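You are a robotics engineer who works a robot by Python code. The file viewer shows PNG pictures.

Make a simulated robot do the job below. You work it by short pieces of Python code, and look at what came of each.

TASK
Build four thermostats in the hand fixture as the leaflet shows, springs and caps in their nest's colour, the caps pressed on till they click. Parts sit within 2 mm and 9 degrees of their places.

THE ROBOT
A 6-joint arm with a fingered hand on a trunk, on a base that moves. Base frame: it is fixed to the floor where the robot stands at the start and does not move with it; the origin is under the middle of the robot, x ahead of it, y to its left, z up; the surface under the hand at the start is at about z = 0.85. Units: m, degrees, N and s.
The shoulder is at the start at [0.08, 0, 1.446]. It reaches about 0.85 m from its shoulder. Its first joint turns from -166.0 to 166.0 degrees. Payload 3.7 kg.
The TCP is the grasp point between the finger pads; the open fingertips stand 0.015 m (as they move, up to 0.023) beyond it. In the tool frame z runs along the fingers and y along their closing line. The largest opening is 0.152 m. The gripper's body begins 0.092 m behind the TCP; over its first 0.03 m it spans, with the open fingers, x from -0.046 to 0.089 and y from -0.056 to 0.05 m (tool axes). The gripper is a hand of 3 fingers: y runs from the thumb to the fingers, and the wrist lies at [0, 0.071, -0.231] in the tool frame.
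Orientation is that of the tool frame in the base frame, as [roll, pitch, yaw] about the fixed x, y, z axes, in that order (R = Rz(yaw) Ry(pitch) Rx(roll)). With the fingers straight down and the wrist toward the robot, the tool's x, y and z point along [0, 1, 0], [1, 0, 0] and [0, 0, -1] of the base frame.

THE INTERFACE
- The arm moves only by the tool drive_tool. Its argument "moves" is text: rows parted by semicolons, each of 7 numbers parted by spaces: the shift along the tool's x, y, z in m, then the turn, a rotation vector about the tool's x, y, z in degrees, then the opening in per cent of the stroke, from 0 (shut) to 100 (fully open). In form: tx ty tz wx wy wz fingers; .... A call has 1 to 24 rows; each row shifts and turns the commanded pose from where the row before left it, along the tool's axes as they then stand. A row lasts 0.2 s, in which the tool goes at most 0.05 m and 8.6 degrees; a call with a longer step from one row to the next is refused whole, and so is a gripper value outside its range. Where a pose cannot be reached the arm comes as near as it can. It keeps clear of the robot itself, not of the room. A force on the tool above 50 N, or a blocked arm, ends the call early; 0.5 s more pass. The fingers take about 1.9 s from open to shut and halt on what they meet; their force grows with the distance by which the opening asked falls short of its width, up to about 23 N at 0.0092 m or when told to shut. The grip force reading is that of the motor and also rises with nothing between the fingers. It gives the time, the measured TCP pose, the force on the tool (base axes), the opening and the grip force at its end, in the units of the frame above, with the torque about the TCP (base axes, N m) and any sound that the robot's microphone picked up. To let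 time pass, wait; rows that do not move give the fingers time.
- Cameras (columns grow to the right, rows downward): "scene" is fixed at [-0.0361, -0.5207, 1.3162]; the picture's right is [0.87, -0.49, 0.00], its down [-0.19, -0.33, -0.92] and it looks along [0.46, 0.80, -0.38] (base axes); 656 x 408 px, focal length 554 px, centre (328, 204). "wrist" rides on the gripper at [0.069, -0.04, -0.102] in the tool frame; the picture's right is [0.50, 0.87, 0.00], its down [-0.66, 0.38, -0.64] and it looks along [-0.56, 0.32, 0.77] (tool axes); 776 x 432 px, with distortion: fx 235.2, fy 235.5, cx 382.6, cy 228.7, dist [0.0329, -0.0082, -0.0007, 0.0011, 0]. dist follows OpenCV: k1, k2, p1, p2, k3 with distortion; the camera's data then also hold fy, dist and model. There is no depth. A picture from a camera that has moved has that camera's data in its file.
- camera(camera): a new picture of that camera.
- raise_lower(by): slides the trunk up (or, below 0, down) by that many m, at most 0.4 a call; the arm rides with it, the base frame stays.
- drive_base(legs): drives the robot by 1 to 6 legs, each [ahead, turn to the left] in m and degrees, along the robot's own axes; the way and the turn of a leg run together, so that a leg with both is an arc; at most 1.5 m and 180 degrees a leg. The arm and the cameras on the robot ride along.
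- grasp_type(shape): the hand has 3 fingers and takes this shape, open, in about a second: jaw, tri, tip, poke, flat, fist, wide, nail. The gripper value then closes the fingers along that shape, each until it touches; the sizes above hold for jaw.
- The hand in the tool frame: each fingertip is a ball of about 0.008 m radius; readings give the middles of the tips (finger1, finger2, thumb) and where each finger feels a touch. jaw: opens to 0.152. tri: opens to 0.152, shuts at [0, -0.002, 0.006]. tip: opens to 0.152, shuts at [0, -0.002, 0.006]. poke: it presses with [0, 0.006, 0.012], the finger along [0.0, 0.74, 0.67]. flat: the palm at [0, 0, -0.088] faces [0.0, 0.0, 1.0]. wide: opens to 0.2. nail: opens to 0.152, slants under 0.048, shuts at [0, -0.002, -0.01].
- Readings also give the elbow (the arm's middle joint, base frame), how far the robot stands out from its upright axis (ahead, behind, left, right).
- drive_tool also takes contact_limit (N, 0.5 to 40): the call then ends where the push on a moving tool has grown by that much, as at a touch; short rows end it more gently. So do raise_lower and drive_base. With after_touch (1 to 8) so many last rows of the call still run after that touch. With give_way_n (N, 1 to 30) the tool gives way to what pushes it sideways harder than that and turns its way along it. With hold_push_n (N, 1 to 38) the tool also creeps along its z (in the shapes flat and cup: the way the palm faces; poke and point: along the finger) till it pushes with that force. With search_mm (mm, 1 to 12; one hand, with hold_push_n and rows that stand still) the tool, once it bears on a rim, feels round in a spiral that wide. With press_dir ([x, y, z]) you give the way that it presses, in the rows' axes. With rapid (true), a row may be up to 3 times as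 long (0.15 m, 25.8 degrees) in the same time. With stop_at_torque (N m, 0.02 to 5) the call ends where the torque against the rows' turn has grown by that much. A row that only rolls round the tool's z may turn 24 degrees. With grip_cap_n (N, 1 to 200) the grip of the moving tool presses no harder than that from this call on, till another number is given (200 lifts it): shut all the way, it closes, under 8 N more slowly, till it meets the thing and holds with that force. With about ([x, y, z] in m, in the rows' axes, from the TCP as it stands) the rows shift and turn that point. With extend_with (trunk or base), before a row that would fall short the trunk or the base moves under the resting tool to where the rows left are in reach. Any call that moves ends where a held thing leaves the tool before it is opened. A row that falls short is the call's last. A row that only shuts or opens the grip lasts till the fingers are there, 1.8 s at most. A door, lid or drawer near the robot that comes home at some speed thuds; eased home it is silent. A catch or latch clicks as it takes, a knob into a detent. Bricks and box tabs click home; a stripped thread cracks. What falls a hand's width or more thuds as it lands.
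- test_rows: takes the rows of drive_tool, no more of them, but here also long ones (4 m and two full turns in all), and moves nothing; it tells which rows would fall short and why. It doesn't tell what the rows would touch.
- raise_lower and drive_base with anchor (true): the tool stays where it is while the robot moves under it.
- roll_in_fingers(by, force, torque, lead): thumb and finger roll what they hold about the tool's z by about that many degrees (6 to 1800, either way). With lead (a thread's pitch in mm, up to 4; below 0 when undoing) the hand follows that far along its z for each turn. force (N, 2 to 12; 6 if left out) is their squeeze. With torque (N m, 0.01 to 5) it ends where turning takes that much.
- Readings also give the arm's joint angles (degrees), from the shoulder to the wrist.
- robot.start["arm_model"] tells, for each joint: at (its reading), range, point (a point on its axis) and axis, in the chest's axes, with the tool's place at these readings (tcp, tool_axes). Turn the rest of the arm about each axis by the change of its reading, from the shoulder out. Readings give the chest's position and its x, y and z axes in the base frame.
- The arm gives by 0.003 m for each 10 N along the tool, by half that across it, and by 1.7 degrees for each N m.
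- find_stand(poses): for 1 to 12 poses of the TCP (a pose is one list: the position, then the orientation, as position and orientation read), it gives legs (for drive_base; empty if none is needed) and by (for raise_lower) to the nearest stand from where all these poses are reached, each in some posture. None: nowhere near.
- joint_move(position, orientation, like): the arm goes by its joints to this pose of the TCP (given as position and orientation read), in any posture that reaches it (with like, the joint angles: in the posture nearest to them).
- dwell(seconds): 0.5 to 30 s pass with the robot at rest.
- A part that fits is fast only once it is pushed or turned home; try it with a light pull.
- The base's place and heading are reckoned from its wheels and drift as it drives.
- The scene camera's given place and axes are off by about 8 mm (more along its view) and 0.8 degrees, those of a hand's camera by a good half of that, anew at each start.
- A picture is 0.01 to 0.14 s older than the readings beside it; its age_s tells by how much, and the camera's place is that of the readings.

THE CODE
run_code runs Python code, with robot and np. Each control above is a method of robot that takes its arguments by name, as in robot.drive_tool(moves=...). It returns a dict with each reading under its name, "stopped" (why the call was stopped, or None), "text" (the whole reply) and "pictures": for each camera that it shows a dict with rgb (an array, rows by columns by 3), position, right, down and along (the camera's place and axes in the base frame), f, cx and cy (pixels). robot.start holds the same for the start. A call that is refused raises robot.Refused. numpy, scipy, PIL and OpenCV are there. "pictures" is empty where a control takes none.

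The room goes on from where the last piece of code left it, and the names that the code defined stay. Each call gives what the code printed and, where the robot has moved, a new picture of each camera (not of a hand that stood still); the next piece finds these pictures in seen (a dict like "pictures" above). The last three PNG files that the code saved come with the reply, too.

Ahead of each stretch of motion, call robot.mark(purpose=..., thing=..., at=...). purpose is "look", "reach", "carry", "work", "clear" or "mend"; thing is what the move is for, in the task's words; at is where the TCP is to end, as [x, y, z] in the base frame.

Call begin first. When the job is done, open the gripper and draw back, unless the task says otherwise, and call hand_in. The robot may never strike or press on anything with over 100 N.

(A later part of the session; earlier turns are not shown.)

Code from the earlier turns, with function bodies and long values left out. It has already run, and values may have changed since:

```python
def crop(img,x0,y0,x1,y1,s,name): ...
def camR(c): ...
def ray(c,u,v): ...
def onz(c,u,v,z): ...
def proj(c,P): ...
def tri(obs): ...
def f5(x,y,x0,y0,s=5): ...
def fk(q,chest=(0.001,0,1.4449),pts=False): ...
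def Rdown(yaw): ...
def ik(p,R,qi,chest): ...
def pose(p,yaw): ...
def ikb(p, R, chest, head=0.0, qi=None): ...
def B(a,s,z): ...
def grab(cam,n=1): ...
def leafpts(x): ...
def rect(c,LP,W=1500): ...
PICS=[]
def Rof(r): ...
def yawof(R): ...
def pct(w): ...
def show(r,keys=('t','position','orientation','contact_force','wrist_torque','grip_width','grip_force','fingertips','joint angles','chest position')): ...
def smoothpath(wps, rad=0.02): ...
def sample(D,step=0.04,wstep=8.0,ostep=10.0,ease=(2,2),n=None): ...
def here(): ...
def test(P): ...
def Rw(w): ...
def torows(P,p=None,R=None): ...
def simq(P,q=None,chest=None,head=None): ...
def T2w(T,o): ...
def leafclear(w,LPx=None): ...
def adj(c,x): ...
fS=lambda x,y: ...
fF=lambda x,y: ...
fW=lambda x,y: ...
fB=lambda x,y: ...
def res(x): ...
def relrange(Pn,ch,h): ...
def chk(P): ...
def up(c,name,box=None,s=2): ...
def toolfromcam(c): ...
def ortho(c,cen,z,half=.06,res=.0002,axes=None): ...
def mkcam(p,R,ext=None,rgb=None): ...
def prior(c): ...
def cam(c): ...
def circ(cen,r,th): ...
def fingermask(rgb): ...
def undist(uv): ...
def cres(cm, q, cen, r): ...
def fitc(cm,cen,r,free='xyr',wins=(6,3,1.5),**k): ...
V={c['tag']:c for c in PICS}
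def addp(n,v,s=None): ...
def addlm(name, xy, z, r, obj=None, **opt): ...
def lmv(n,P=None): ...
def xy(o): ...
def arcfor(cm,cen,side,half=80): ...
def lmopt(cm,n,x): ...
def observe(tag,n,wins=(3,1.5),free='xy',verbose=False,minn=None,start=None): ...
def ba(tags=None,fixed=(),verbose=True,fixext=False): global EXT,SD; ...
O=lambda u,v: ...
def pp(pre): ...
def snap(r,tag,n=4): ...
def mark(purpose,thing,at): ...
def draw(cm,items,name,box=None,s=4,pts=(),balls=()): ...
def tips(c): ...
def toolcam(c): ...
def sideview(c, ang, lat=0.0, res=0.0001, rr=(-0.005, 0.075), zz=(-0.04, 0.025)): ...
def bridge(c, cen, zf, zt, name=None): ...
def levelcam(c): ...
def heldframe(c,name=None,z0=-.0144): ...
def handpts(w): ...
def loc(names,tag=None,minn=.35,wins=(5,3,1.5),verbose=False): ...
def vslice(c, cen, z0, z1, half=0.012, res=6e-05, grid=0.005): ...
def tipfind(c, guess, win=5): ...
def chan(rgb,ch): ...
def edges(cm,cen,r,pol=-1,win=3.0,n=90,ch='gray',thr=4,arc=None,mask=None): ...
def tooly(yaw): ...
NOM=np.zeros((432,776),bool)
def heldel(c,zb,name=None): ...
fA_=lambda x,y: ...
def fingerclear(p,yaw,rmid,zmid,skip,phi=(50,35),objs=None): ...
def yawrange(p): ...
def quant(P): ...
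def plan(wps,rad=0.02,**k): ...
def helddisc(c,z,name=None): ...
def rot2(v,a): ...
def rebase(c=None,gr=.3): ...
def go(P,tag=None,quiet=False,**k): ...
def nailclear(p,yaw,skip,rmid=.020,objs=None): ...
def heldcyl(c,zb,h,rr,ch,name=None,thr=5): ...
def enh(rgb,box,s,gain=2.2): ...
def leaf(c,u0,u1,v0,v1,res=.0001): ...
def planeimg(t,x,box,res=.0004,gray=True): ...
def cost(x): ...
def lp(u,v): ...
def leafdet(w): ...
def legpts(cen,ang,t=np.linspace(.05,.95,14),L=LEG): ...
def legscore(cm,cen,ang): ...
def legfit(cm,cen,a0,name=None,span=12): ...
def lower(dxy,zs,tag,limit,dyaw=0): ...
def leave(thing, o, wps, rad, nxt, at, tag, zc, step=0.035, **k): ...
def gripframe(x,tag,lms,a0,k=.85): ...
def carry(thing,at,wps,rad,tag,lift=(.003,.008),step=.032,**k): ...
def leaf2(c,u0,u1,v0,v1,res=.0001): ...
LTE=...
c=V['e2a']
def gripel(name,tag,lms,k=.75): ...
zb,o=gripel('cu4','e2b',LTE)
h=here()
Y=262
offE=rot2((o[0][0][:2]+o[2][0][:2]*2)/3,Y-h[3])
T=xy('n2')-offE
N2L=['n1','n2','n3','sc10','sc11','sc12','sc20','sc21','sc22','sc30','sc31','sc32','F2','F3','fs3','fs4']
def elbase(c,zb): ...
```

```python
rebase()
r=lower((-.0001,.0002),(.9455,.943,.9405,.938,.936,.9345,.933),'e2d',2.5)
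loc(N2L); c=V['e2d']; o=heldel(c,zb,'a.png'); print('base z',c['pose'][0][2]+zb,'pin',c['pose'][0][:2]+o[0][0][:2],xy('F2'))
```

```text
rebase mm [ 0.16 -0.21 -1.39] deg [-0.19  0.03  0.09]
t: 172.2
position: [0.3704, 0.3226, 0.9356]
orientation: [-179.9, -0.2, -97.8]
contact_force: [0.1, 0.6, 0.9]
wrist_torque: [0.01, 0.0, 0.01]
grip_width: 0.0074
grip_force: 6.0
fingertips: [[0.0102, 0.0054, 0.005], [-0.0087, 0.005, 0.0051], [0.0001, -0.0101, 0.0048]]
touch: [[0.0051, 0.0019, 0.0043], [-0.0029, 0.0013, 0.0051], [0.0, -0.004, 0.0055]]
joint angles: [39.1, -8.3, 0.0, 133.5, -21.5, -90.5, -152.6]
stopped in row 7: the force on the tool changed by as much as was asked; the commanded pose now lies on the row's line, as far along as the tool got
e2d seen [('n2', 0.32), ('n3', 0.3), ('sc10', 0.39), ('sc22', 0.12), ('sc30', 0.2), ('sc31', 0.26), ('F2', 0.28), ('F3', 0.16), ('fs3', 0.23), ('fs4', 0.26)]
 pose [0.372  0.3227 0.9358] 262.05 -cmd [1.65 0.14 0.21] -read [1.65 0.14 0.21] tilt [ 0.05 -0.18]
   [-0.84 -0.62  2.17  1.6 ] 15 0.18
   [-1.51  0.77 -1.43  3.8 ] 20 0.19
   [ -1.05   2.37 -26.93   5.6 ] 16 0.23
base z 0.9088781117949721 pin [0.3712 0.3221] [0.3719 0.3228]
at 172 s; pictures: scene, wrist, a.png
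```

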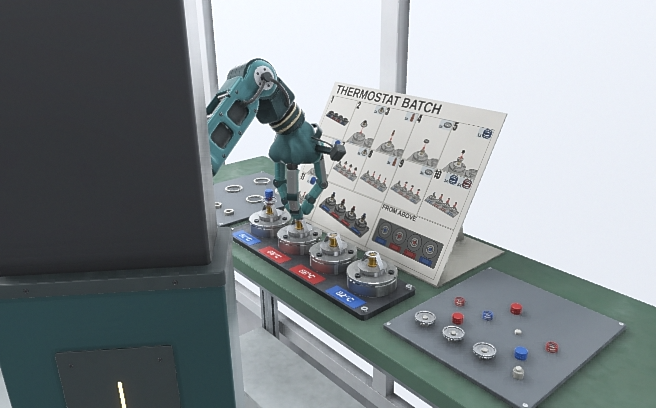

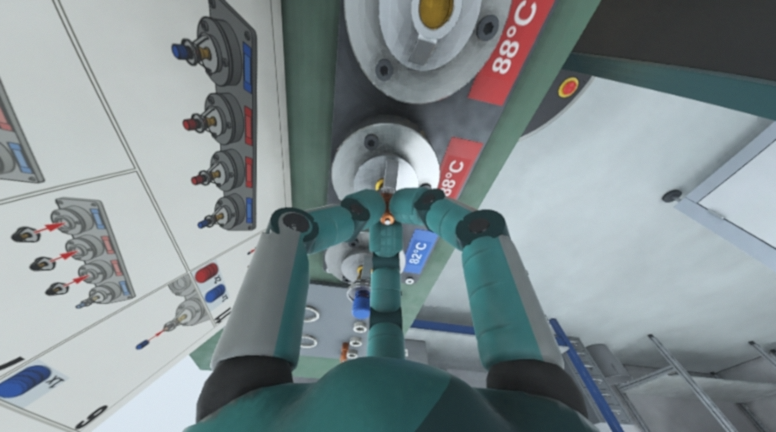

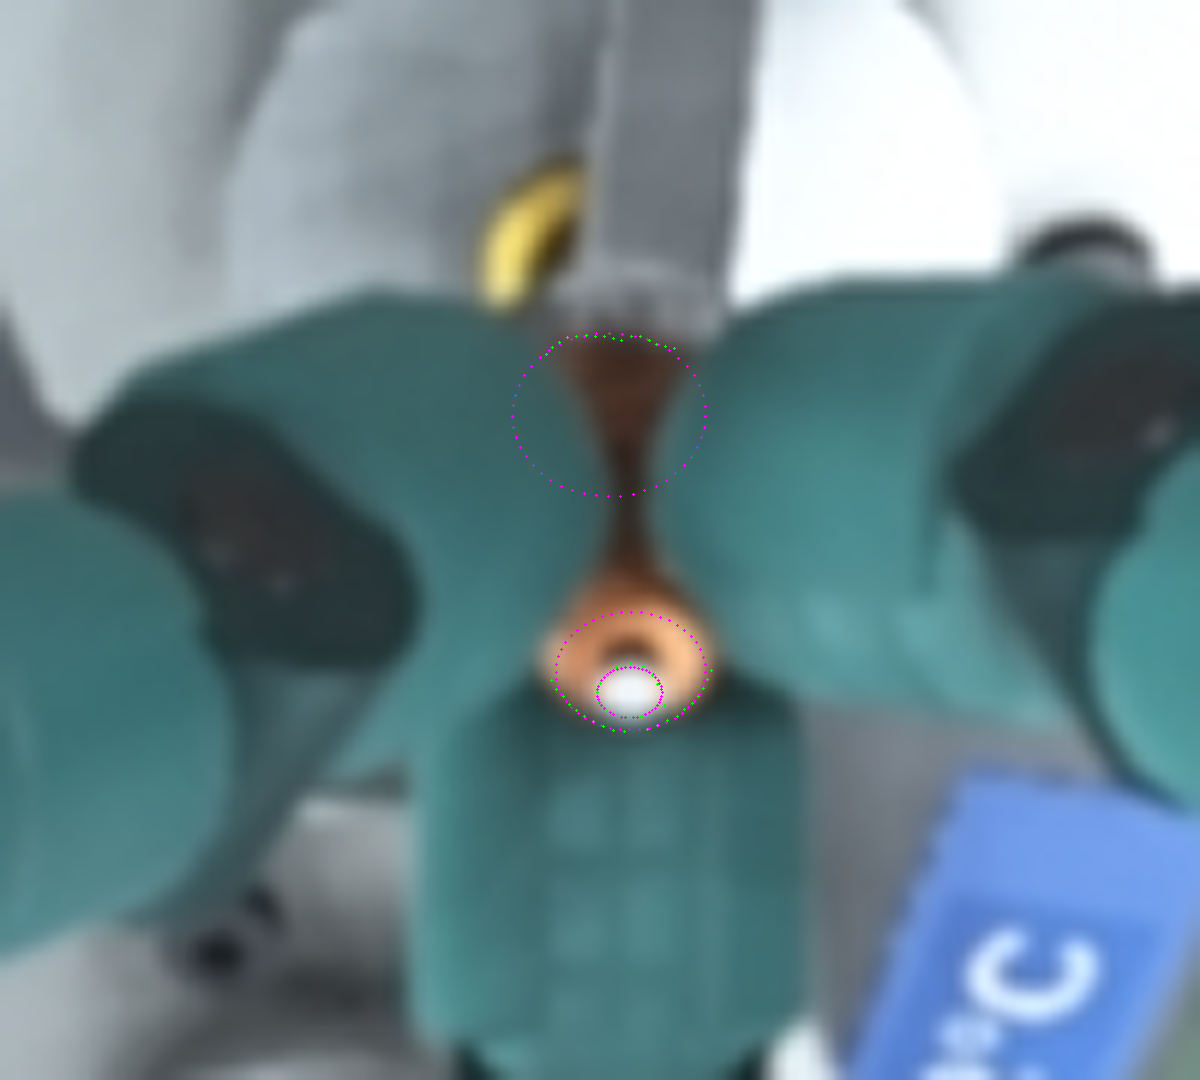

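```python
rebase(); h=here(); Y=294; p=xy('cu2')-.0007*tooly(Y)
r=leave('copper element',17,[[h[0],h[1],.975,h[3],17],[.35,.46,.974,274,17],[p[0],p[1],.93,Y,17],[p[0],p[1],.8865,Y,17]],[.02,.05,.022],'copper element',np.r_[p,.886],'e3a',.975)
loc(LTE); c=V['e3a']; o=heldel(c,.8591-c['pose'][0][2],'a.png'); print('part-TCP',((xy('cu2')-c['pose'][0][:2])*1e3).round(2),'want',(.7*tooly(Y)).round(2))
```

```text
rebase mm [1.65 0.14 0.21] deg [-0.18 -0.05  0.02]
rows 14 ik err 0.0 q min [  -5.   -7.   84.  -29. -102. -155.] max [  39.   22.  138.  -21.  -77. -134.] leaf 0.076
t 173.4 [0.3733, 0.3214, 0.9351] F [0.2, -0.2, 1.0] w 0.0265 0.1 stopped None
t: 176.7
position: [0.3098, 0.6587, 0.8865]
orientation: [-179.6, 0.0, -65.9]
contact_force: [0.1, 0.4, 0.1]
wrist_torque: [0.02, -0.02, 0.02]
grip_width: 0.0267
grip_force: 0.0
fingertips: [[0.0183, 0.0102, 0.0062], [-0.0182, 0.0099, 0.0069], [0.0003, -0.0218, 0.0053]]
joint angles: [-5.1, 21.2, 0.0, 84.0, -29.0, -76.8, -133.8]
e3a seen [('h2', 0.29), ('h3', 0.26), ('h2o', 0.2), ('h3o', 0.24), ('cu2s', 0.24), ('cu1p', 0.13), ('cu1s', 0.28)]
 pose [0.3095 0.6586 0.8858] 293.98 -cmd [ 1.87 -0.54 -0.72] -read [-0.32 -0.13 -0.72] tilt [0.32 0.15]
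   [1.63 0.36 2.42 1.6 ] 9 0.15
   [-0.09 -1.78 -1.18  3.8 ] 13 0.21
   None 6 9
part-TCP [-2.69  0.32] want [-0.64 -0.28]
at 177 s; pictures: scene, wrist, a.png
```

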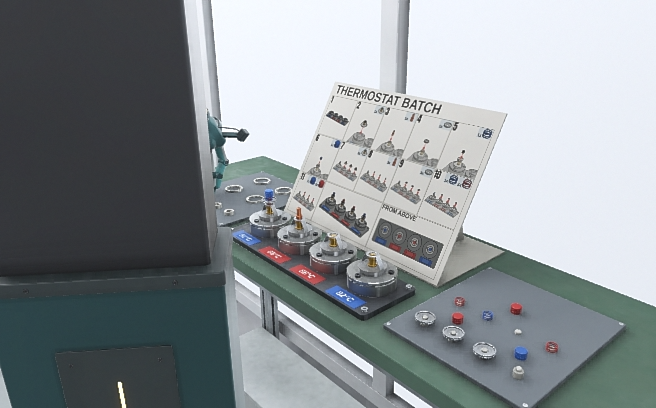

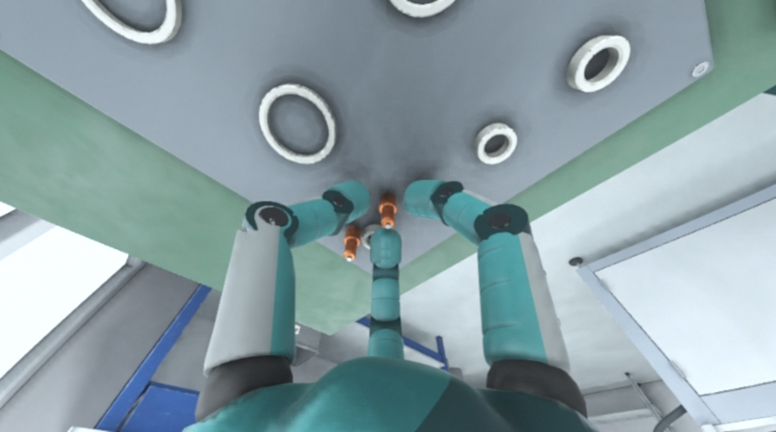

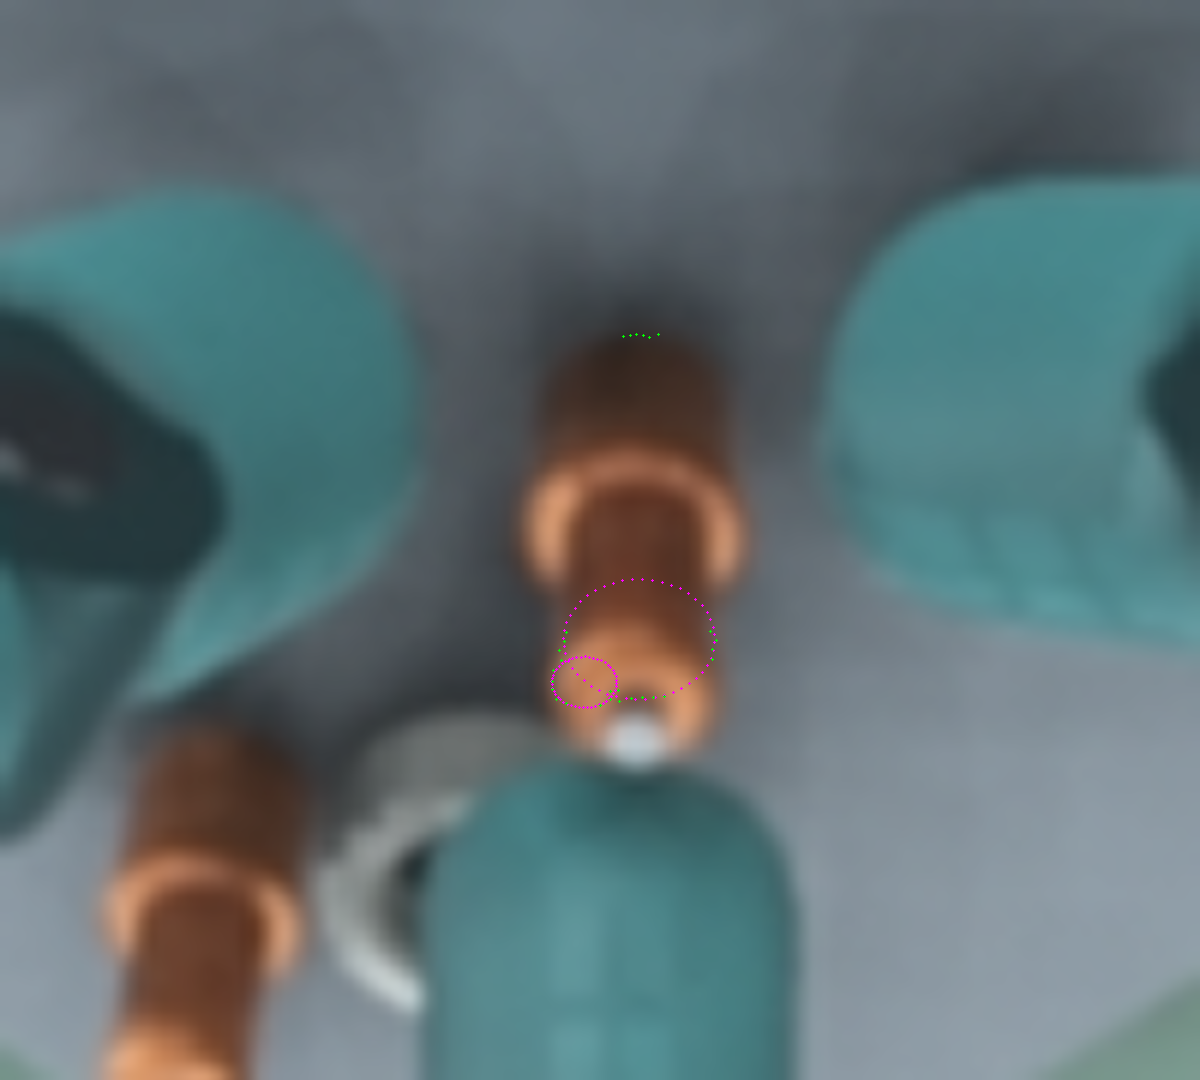

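```python
zb,o=gripel('cu2','e3b',LTE,k=.8); elbase(V['e3b'],zb)
```

```text
rebase mm [ 1.87 -0.54 -0.72] deg [ 0.15 -0.32 -0.02]
t: 178.4
position: [0.3083, 0.6584, 0.8852]
orientation: [-179.6, 0.0, -65.9]
contact_force: [0.2, 0.5, 0.1]
mean force: [-0.11, 0.26, 0.47]
wrist_torque: [0.01, -0.01, 0.01]
grip_width: 0.0042
grip_force: 7.2
fingertips: [[0.0101, 0.006, 0.0054], [-0.0079, 0.005, 0.0051], [-0.0002, -0.0085, 0.0063]]
touch: [[0.0048, 0.0034, 0.0056], [-0.0033, 0.0023, 0.0059], [-0.0004, -0.0037, 0.0056]]
joint angles: [-5.3, 21.1, 0.0, 84.3, -29.1, -77.0, -133.7]
e3b seen [('h2', 0.2), ('h3', 0.25), ('h2o', 0.22), ('h3o', 0.28)]
 pose [0.3079 0.6587 0.8858] 294.04 -cmd [ 0.02 -0.36  0.05] -read [-0.44  0.29  0.64] tilt [0.34 0.18]
   [-0.56 -1.93  2.36  1.6 ] 16 0.23
   [-1.65 -1.08 -1.24  3.8 ] 22 0.19
   [ -0.63  -0.49 -26.74   5.6 ] 16 0.24
  base brass -1 [ -0.63  -0.49 -26.74   5.6 ] 16 0.24
  base gray 1 [ -0.44  -0.43 -26.74   5.6 ] 15 0.33
  base gray -1 None 0 9
at 178 s; pictures: scene, wrist, a.png
```

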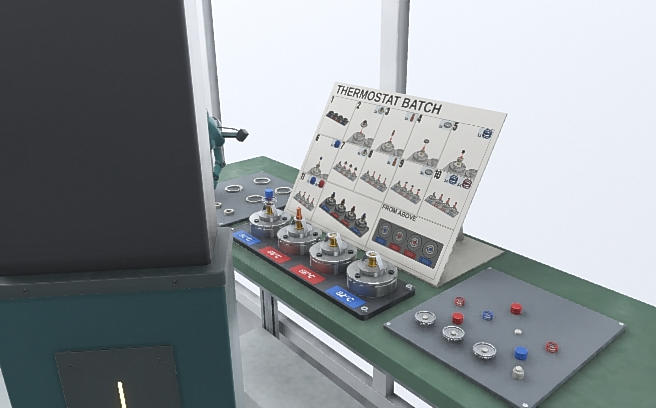

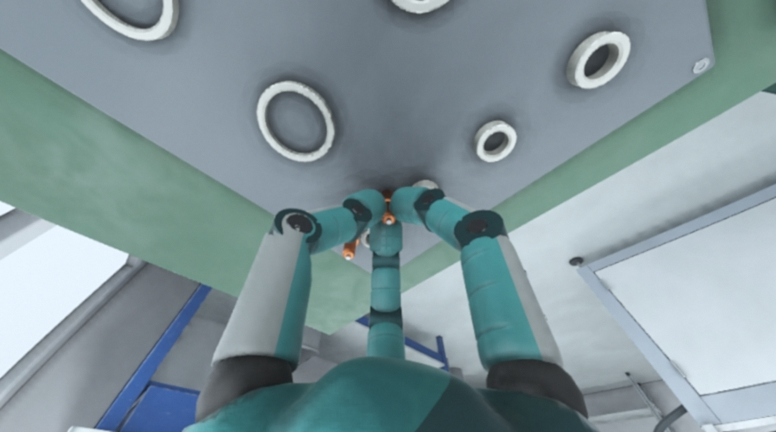

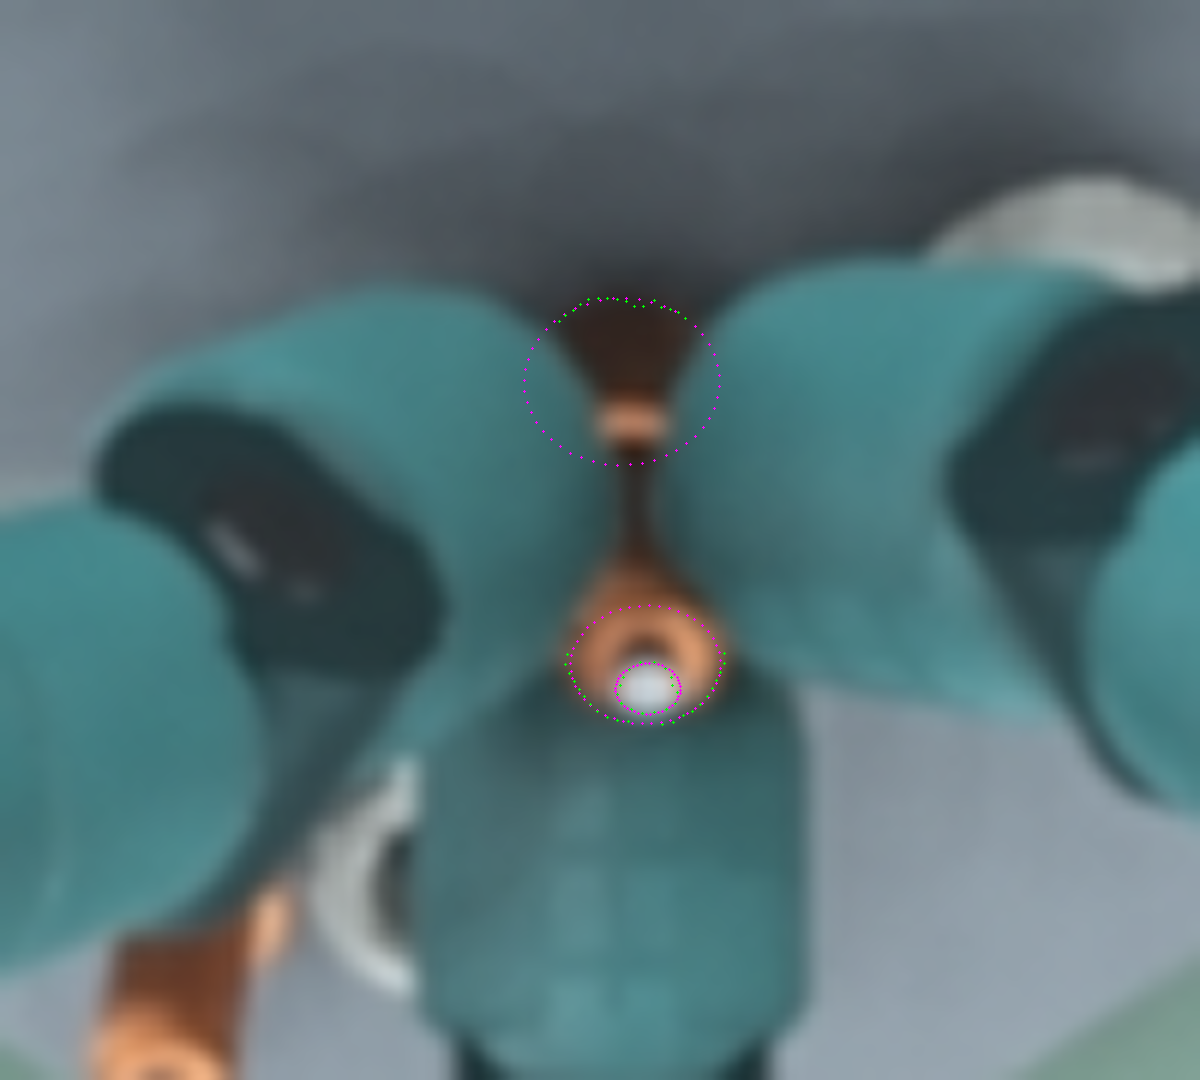

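```python
rebase(); h=here(); Y=244; offE=rot2([-.00055,-.0006],Y-h[3]); T=xy('F3')*.5+xy('n3')*.5-offE; print(offE)
r=carry('copper element',np.r_[T,.936],[[h[0],h[1]-.002,.93,h[3],0],[.345,.51,.984,278,0],[.374,.31,.984,252,0],[T[0],T[1],.976,Y,0],[T[0],T[1],.949,Y,0]],[.025,.05,.03,.018],'e3c',lift=(.003,))
N3L=['n2','n3','n4','sc20','sc21','sc22','sc30','sc31','sc32','sc40','sc41','sc42','F2','F3','F4','fs1','fs2','fs3','fs4']
loc(N3L); c=V['e3c']; o=heldel(c,zb); elbase(c,zb); print('F3',xy('F3'),'n3',xy('n3'),'base-F3',((c['pose'][0][:2]+offE-xy('F3'))*1e3).round(2))
draw(cam(c),[np.r_[xy('F3'),.9162,.0102],np.r_[xy('F3'),.9162,.0072],np.r_[c['pose'][0][:2]+offE,c['pose'][0][2]+zb,.0056]],'a.png',(355,165,420,225),16);
```

```text
rebase mm [ 0.02 -0.36  0.05] deg [ 0.18 -0.34  0.04]
[-0.0008  0.    ]
rows 19 ik err 0.0 q min [  -5.   -7.   85.  -31. -106. -157.] max [  59.   22.  140.  -20.  -78. -134.] leaf 0.085
t: 182.6
position: [0.3882, 0.2313, 0.9488]
orientation: [179.9, 0.0, -116.2]
contact_force: [-0.1, -0.9, -0.4]
wrist_torque: [0.05, -0.01, 0.03]
grip_width: 0.0042
grip_force: 7.9
fingertips: [[0.0101, 0.006, 0.0054], [-0.0079, 0.005, 0.0051], [-0.0002, -0.0085, 0.0063]]
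touch: [[0.0047, 0.0026, 0.0057], [-0.0031, 0.0021, 0.0061], [0.0003, -0.0033, 0.0059]]
joint angles: [58.9, -6.7, 0.0, 135.2, -20.4, -93.3, -154.8]
e3c seen [('n2', 0.25), ('n3', 0.3), ('n4', 0.24), ('sc21', 0.41), ('sc31', 0.16), ('sc32', 0.25), ('sc40', 0.4), ('F3', 0.32), ('F4', 0.12), ('fs3', 0.39)]
 pose [0.3885 0.2304 0.9486] 243.82 -cmd [-1.67  1.22 -0.41] -read [ 0.29 -0.95 -0.21] tilt [-0.11  0.15]
   [-1.49 -0.97  2.36  1.6 ] 14 0.18
   [-1.6   0.67 -1.24  3.8 ] 23 0.25
   None 0 9
  base brass -1 None 0 9
  base gray 1 [ -0.62  -0.02 -26.74   5.6 ] 11 0.17
  base gray -1 None 5 9
F3 [0.3896 0.2291] n3 [0.3893 0.2294] base-F3 [-1.91  1.31]
at 183 s; pictures: scene, wrist, a.png
```

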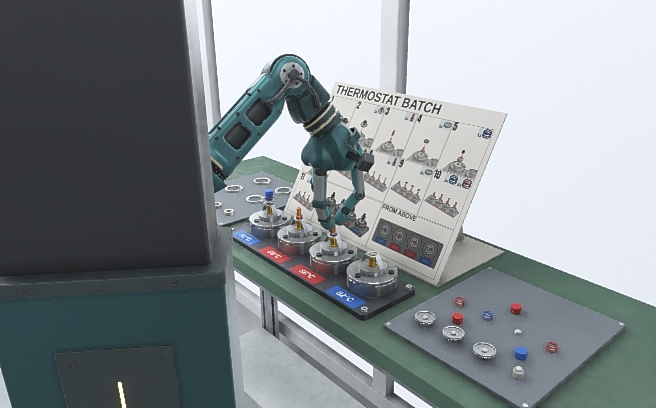

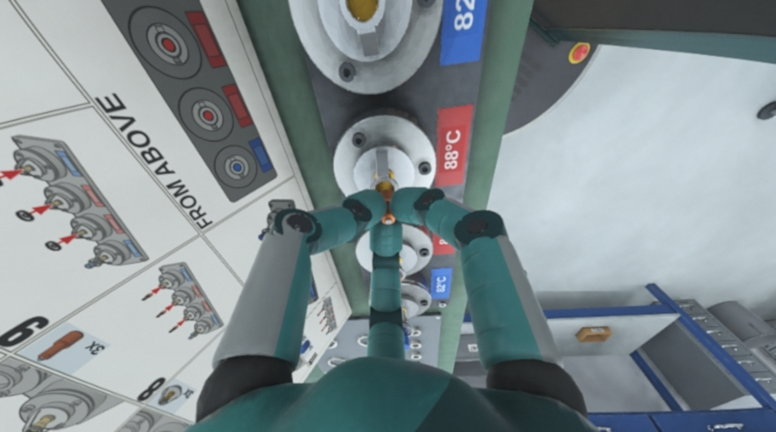

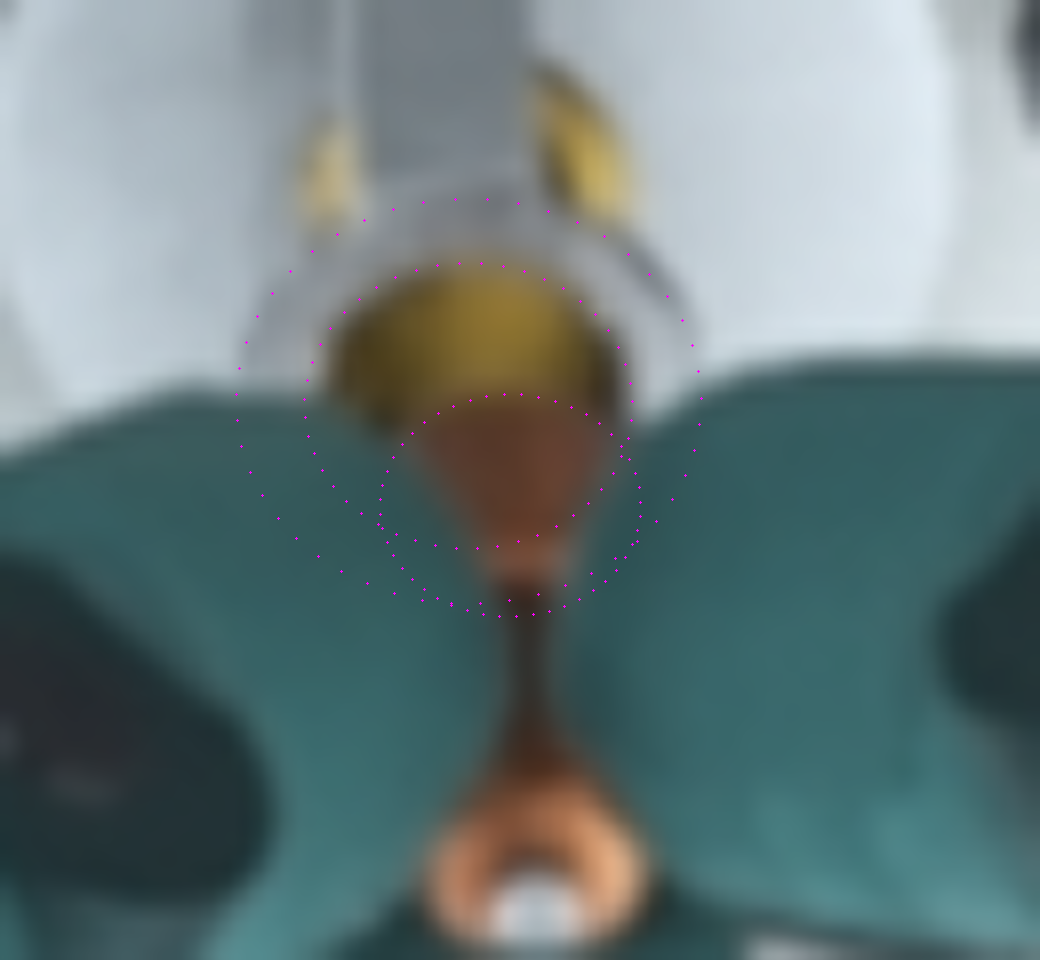

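```python
rebase()
r=lower((.0015,-.0008),(.9478,.9455,.943,.9405,.938,.936,.9345,.933),'e3d',2.5)
loc(N3L); c=V['e3d']; o=heldel(c,zb,'a.png'); print('base z',c['pose'][0][2]+zb,'pin',c['pose'][0][:2]+o[0][0][:2],xy('F3'))
```

```text
rebase mm [-1.67  1.22 -0.41] deg [ 0.15  0.12 -0.18]
t: 184.8
position: [0.3896, 0.2282, 0.9375]
orientation: [179.9, 0.0, -116.2]
contact_force: [0.9, 0.2, 0.6]
wrist_torque: [0.02, 0.0, 0.03]
grip_width: 0.0042
grip_force: 7.7
fingertips: [[0.0101, 0.006, 0.0054], [-0.0079, 0.005, 0.0051], [-0.0002, -0.0085, 0.0063]]
touch: [[0.0057, 0.0029, 0.0061], [-0.0033, 0.0019, 0.006], [-0.0003, -0.0033, 0.0058]]
joint angles: [59.3, -7.7, 0.0, 133.0, -20.2, -90.2, -154.0]
stopped in row 8: the force on the tool changed by as much as was asked; the commanded pose now lies on the row's line, as far along as the tool got
e3d seen [('n2', 0.41), ('n3', 0.34), ('n4', 0.17), ('sc21', 0.34), ('sc31', 0.14), ('sc32', 0.28), ('sc40', 0.29), ('F2', 0.15), ('F3', 0.22), ('F4', 0.17), ('fs3', 0.4)]
 pose [0.3904 0.2287 0.9363] 243.8 -cmd [ 0.81  0.53 -1.24] -read [ 0.81  0.53 -1.24] tilt [-0.07 -0.  ]
   [-1.17 -0.57  2.36  1.6 ] 15 0.27
   [-1.41  0.99 -1.24  3.8 ] 22 0.22
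   None 4 9
base z 0.9095169388615444 pin [0.3892 0.2282] [0.3896 0.2291]
at 185 s; pictures: scene, wrist, a.png
```

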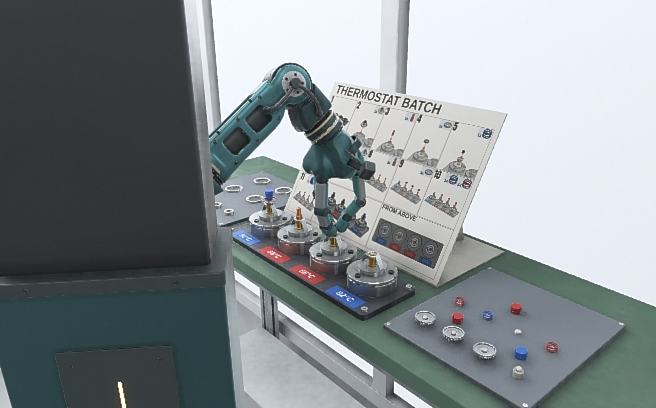

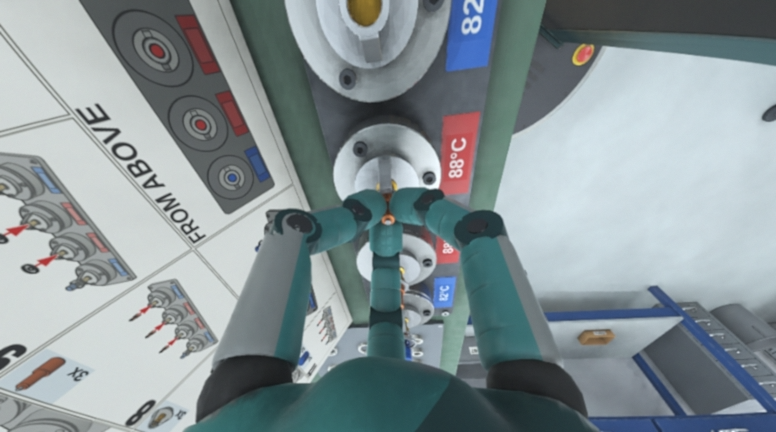

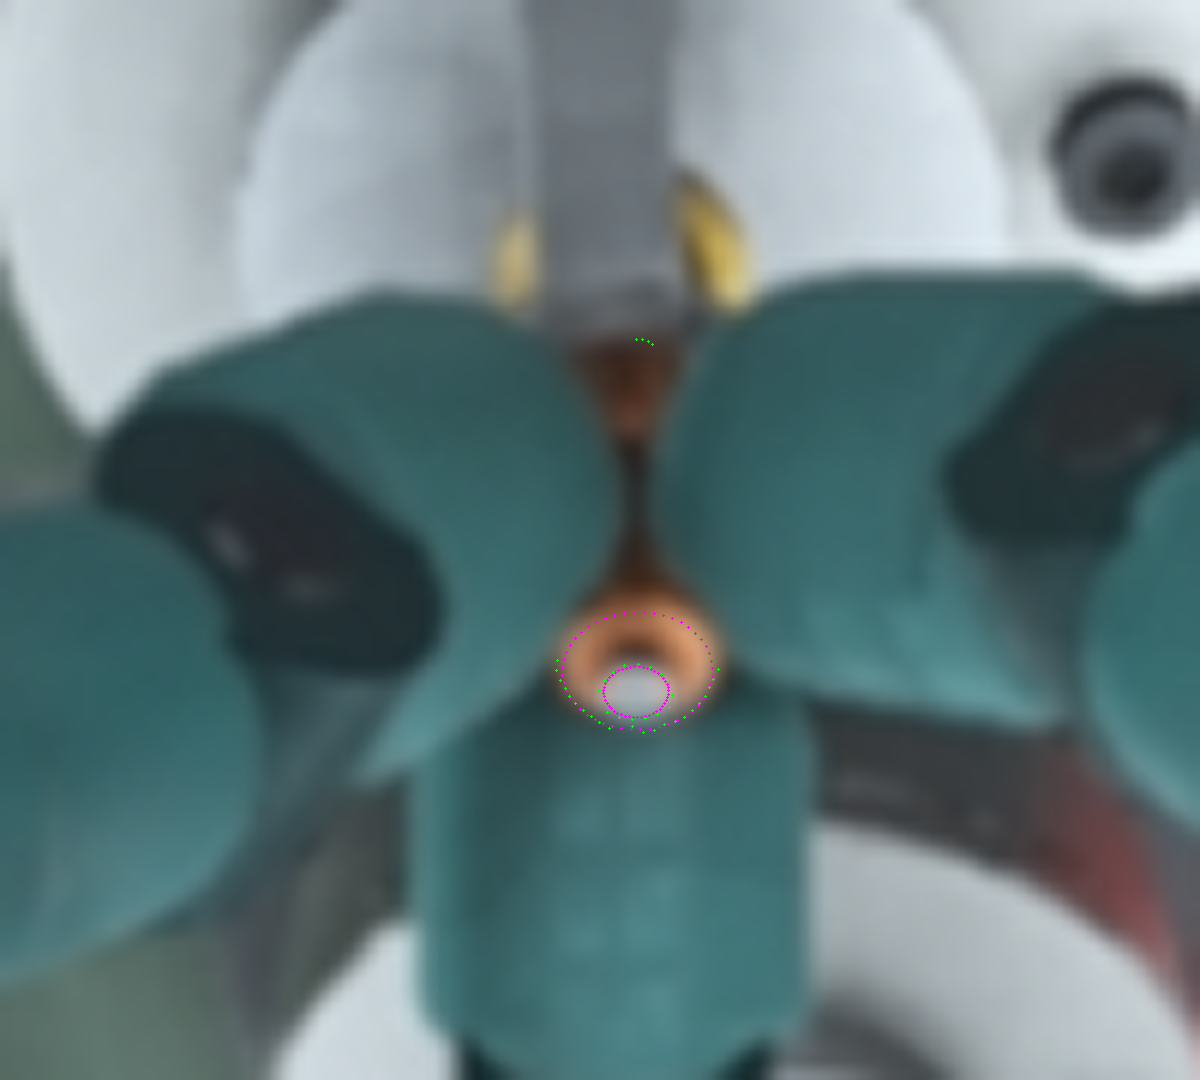

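```python
rebase(); h=here(); Y=284; p=xy('cu1')-.0007*tooly(Y)
r=leave('copper element',17,[[h[0],h[1],.975,h[3],17],[.345,.47,.974,270,17],[p[0],p[1],.93,Y,17],[p[0],p[1],.8865,Y,17]],[.02,.05,.022],'copper element',np.r_[p,.886],'e4a',.975)
loc(LTE); c=V['e4a']; up(c,'a.png',(335,165,435,255),10); print('part-TCP',((xy('cu1')-c['pose'][0][:2])*1e3).round(2),'want',(.7*tooly(Y)).round(2))
```

```text
rebase mm [ 0.81  0.53 -1.24] deg [-0.    0.07 -0.14]
rows 18 ik err 0.0 q min [  -9.   -7.   70.  -35. -105. -157.] max [  59.   30.  139.  -20.  -79. -119.] leaf 0.08
t 186.2 [0.3896, 0.2281, 0.9372] F [0.8, -0.7, 0.2] w 0.027 0.0 stopped None
t: 190.2
position: [0.2981, 0.6976, 0.8877]
orientation: [-180.0, 0.0, -76.1]
contact_force: [-0.8, -0.9, -0.3]
wrist_torque: [0.03, 0.0, 0.0]
grip_width: 0.0273
grip_force: 0.0
fingertips: [[0.018, 0.0114, 0.0058], [-0.0181, 0.0108, 0.0055], [-0.0003, -0.0211, 0.0064]]
joint angles: [-8.9, 29.5, 0.0, 70.5, -34.8, -79.8, -119.2]
e4a seen [('h1', 0.27), ('h2', 0.28), ('h1o', 0.21), ('h2o', 0.23), ('cu1p', 0.21), ('cu1s', 0.25)]
 pose [0.2983 0.6972 0.8868] 283.79 -cmd [-0.85 -0.12  0.33] -read [ 0.21 -0.42 -0.87] tilt [-0.05 -0.01]
part-TCP [-0.11  0.12] want [-0.68 -0.17]
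at 190 s; pictures: scene, wrist, a.png
```

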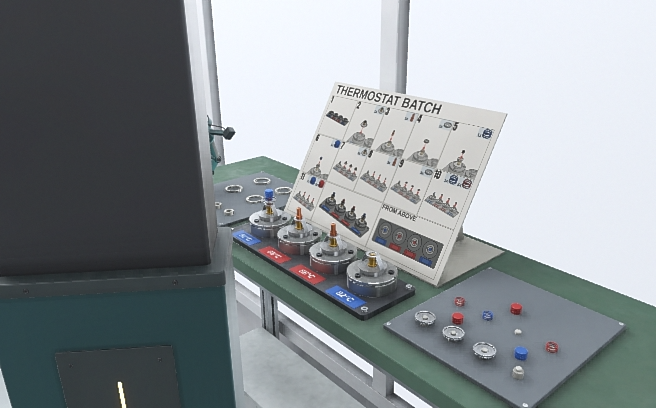

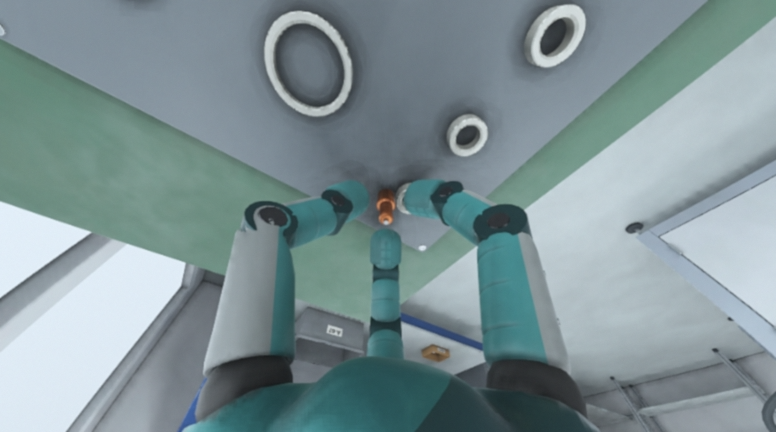

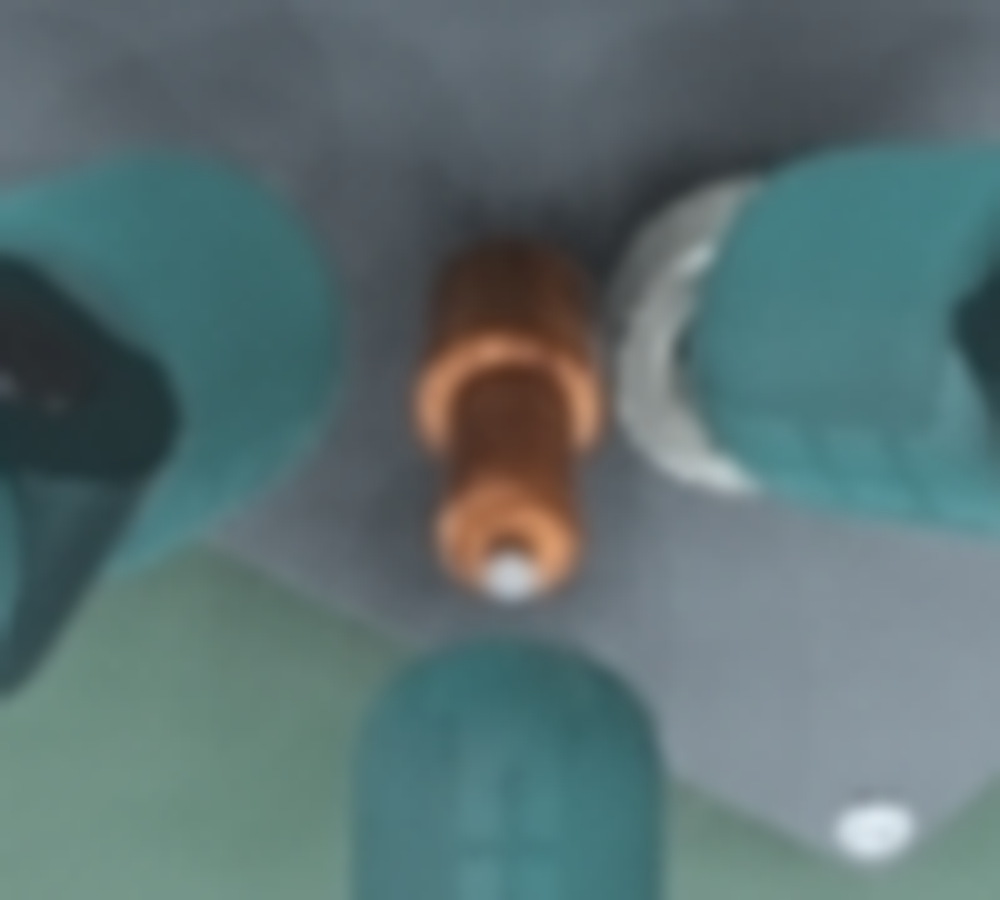

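```python
def toolx(yaw): return np.array([np.cos(np.radians(yaw)),np.sin(np.radians(yaw))])
def gripel(name,tag,lms,k=.75):
    c=PICS[-1]; rebase(); h=here(); e=(xy(name)-.0008*tooly(h[3])-.0007*toolx(h[3])-h[:2])*k
    w=[h[0]+e[0],h[1]+e[1],h[2]+(.8858-h[2])*.85,h[3]]
    r=go(np.array([w+[h[4]],w+[0],w+[0],w+[0]]),tag,grip_cap_n=7.5)
    for s in 'ps':
        if name+s in lms: lms.remove(name+s)
    loc(lms); c=V[tag]; zb=.8591-c['pose'][0][2]; o=heldel(c,zb,'a.png'); return zb,o
zb,o=gripel('cu1','e4b',LTE); elbase(V['e4b'],zb)
```

```text
rebase mm [-0.85 -0.12  0.33] deg [-0.01  0.05 -0.21]
t: 192.3
position: [0.2989, 0.6976, 0.886]
orientation: [-179.9, 0.0, -76.1]
contact_force: [-0.6, 0.4, 0.1]
mean force: [-0.04, 0.13, -0.13]
wrist_torque: [-0.02, -0.02, 0.02]
grip_width: 0.0058
grip_force: 7.4
fingertips: [[0.0078, 0.0047, 0.0059], [-0.0093, 0.0049, 0.0056], [0.0004, -0.0096, 0.0055]]
touch: [[0.0037, 0.0029, 0.0054], [-0.0042, 0.0031, 0.0066], [-0.0011, -0.0043, 0.0055]]
joint angles: [-8.8, 29.7, 0.0, 70.0, -34.8, -79.4, -119.1]
e4b seen [('h1', 0.16), ('h2', 0.28), ('h1o', 0.24), ('h2o', 0.26)]
 pose [0.2992 0.6981 0.8862] 283.89 -cmd [0.57 0.22 0.21] -read [0.34 0.55 0.16] tilt [0.08 0.04]
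   [-0.55  0.51  2.04  1.6 ] 16 0.22
   [-1.37  1.25 -1.56  3.8 ] 20 0.24
   [ -0.39   0.48 -27.06   5.6 ] 16 0.28
  base brass -1 [ -0.39   0.48 -27.06   5.6 ] 16 0.28
  base gray 1 [ -0.38  -0.03 -27.06   5.6 ] 15 0.14
  base gray -1 None 0 9
at 192 s; pictures: scene, wrist, a.png
```

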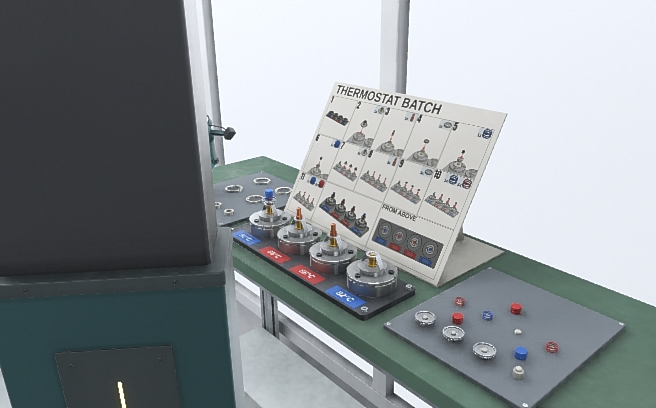

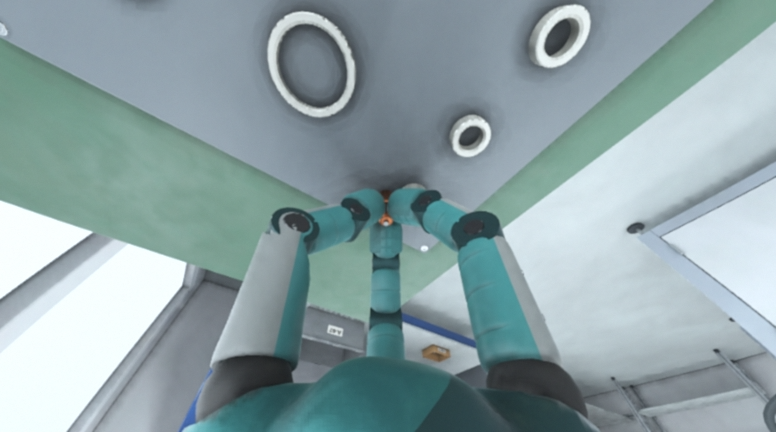

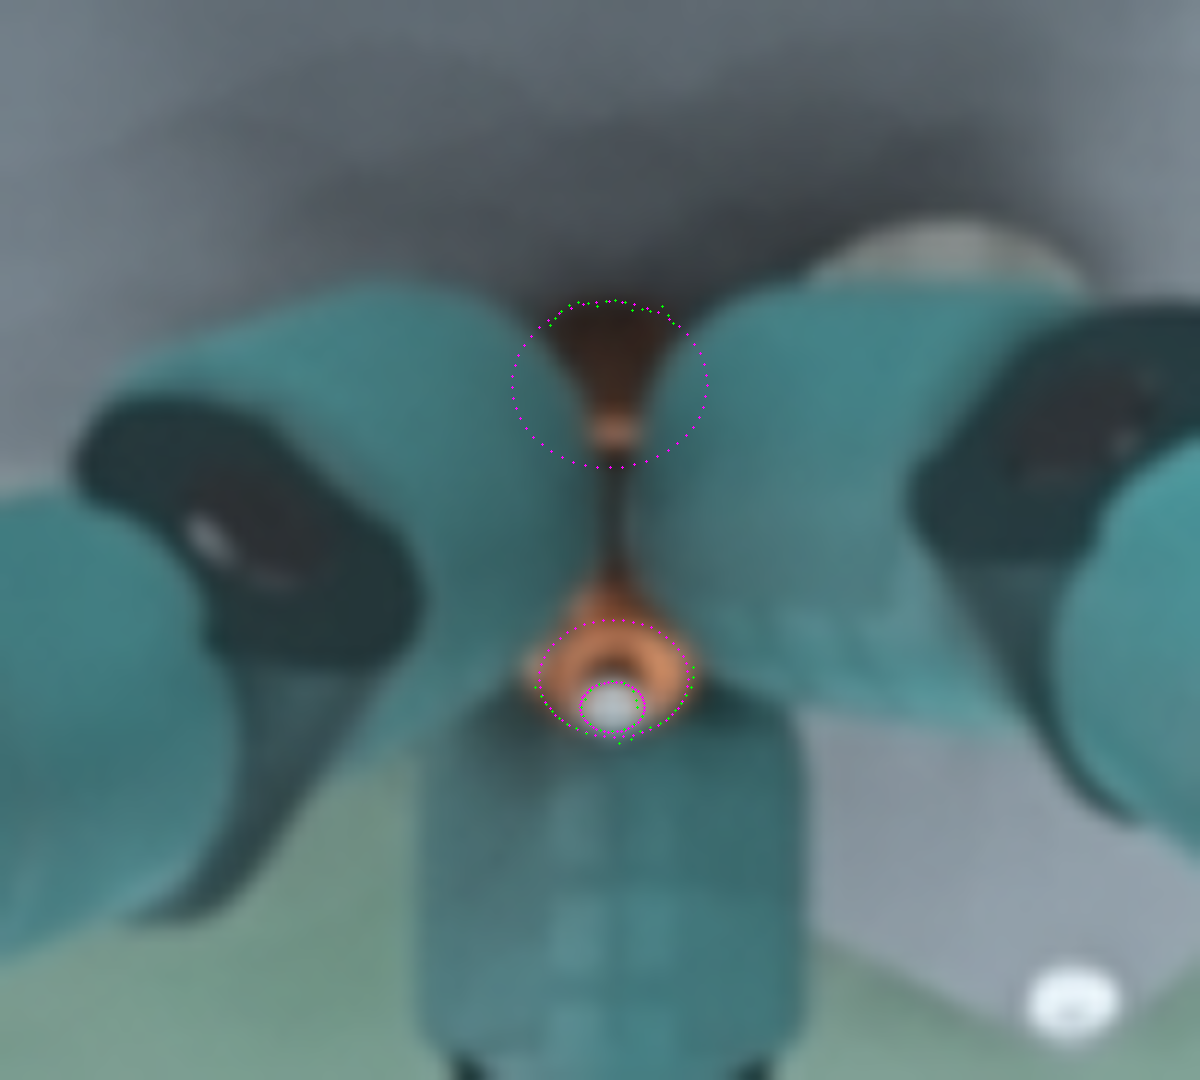

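```python
rebase(); h=here(); Y=226; offE=rot2([-.00042,.0003],Y-h[3]); T=xy('F4')*.5+xy('n4')*.5-offE; print(offE,xy('F4'),xy('n4'))
r=carry('copper element',np.r_[T,.936],[[h[0],h[1]-.002,.93,h[3],0],[.338,.52,.984,272,0],[.392,.21,.982,234,0],[T[0],T[1],.975,Y,0],[T[0],T[1],.949,Y,0]],[.025,.05,.03,.018],'e4c',lift=(.003,),step=.035)
N4L=['n2','n3','n4','sc20','sc21','sc22','sc30','sc31','sc32','sc40','sc41','sc42','F3','F4','fs1','fs2','tscr','tscr2','tscr3','tscr4','sR1t']
loc(N4L); c=V['e4c']; o=heldel(c,zb); elbase(c,zb); print('F4',xy('F4'),'n4',xy('n4'),'base-F4',((c['pose'][0][:2]+offE-xy('F4'))*1e3).round(2))
draw(cam(c),[np.r_[xy('F4'),.9162,.0102],np.r_[xy('F4'),.9162,.0072],np.r_[c['pose'][0][:2]+offE,c['pose'][0][2]+zb,.0056]],'a.png',(355,165,420,225),16);
print('bridge n4',legfit(cam(c),np.r_[xy('F4'),.896],100.5)[:2],legfit(cam(V['e3c']),np.r_[xy('F4'),.896],100.5)[:2])
```

```text
rebase mm [0.57 0.22 0.21] deg [ 0.04 -0.08 -0.05]
[0.     0.0005] [0.4067 0.1356] [0.4066 0.136 ]
rows 22 ik err 0.0 q min [  -9.   -2.   71.  -35. -108. -157.] max [  77.   30.  139.  -20.  -80. -120.] leaf 0.092
t: 197.3
position: [0.4089, 0.1347, 0.9473]
orientation: [-180.0, -0.3, -133.8]
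contact_force: [-1.1, 0.9, -0.3]
wrist_torque: [0.01, -0.05, 0.04]
grip_width: 0.0059
grip_force: 7.7
fingertips: [[0.0078, 0.0047, 0.0059], [-0.0093, 0.0049, 0.0056], [0.0004, -0.0096, 0.0055]]
touch: [[0.0042, 0.0014, 0.0063], [-0.0041, 0.0019, 0.0069], [-0.0006, -0.0043, 0.0044]]
joint angles: [76.8, -0.9, 0.0, 129.1, -20.5, -92.8, -155.1]
e4c seen [('n2', 0.37), ('n4', 0.27), ('sc20', 0.6), ('sc22', 0.66), ('sc41', 0.08), ('sc42', 0.11), ('F3', 0.16), ('F4', 0.24), ('fs1', 0.1), ('fs2', 0.12), ('tscr3', 0.3), ('sR1t', 0.11)]
 pose [0.4087 0.1358 0.9483] 226.28 -cmd [ 2.13  0.58 -0.74] -read [-0.17  1.14  0.96] tilt [-0.16 -0.17]
   [0.05 0.75 2.04 1.6 ] 16 0.19
   [ 0.39  1.66 -1.56  3.8 ] 20 0.22
   None 2 9
  base brass -1 None 2 9
  base gray 1 [  1.1   -0.3  -27.06   5.6 ] 16 0.13
  base gray -1 None 2 9
F4 [0.4067 0.1356] n4 [0.4066 0.1359] base-F4 [2.1  0.74]
bridge n4 (np.float64(101.25), np.float64(2.47)) (np.float64(103.75), np.float64(1.75))
at 197 s; pictures: scene, wrist, a.png
```

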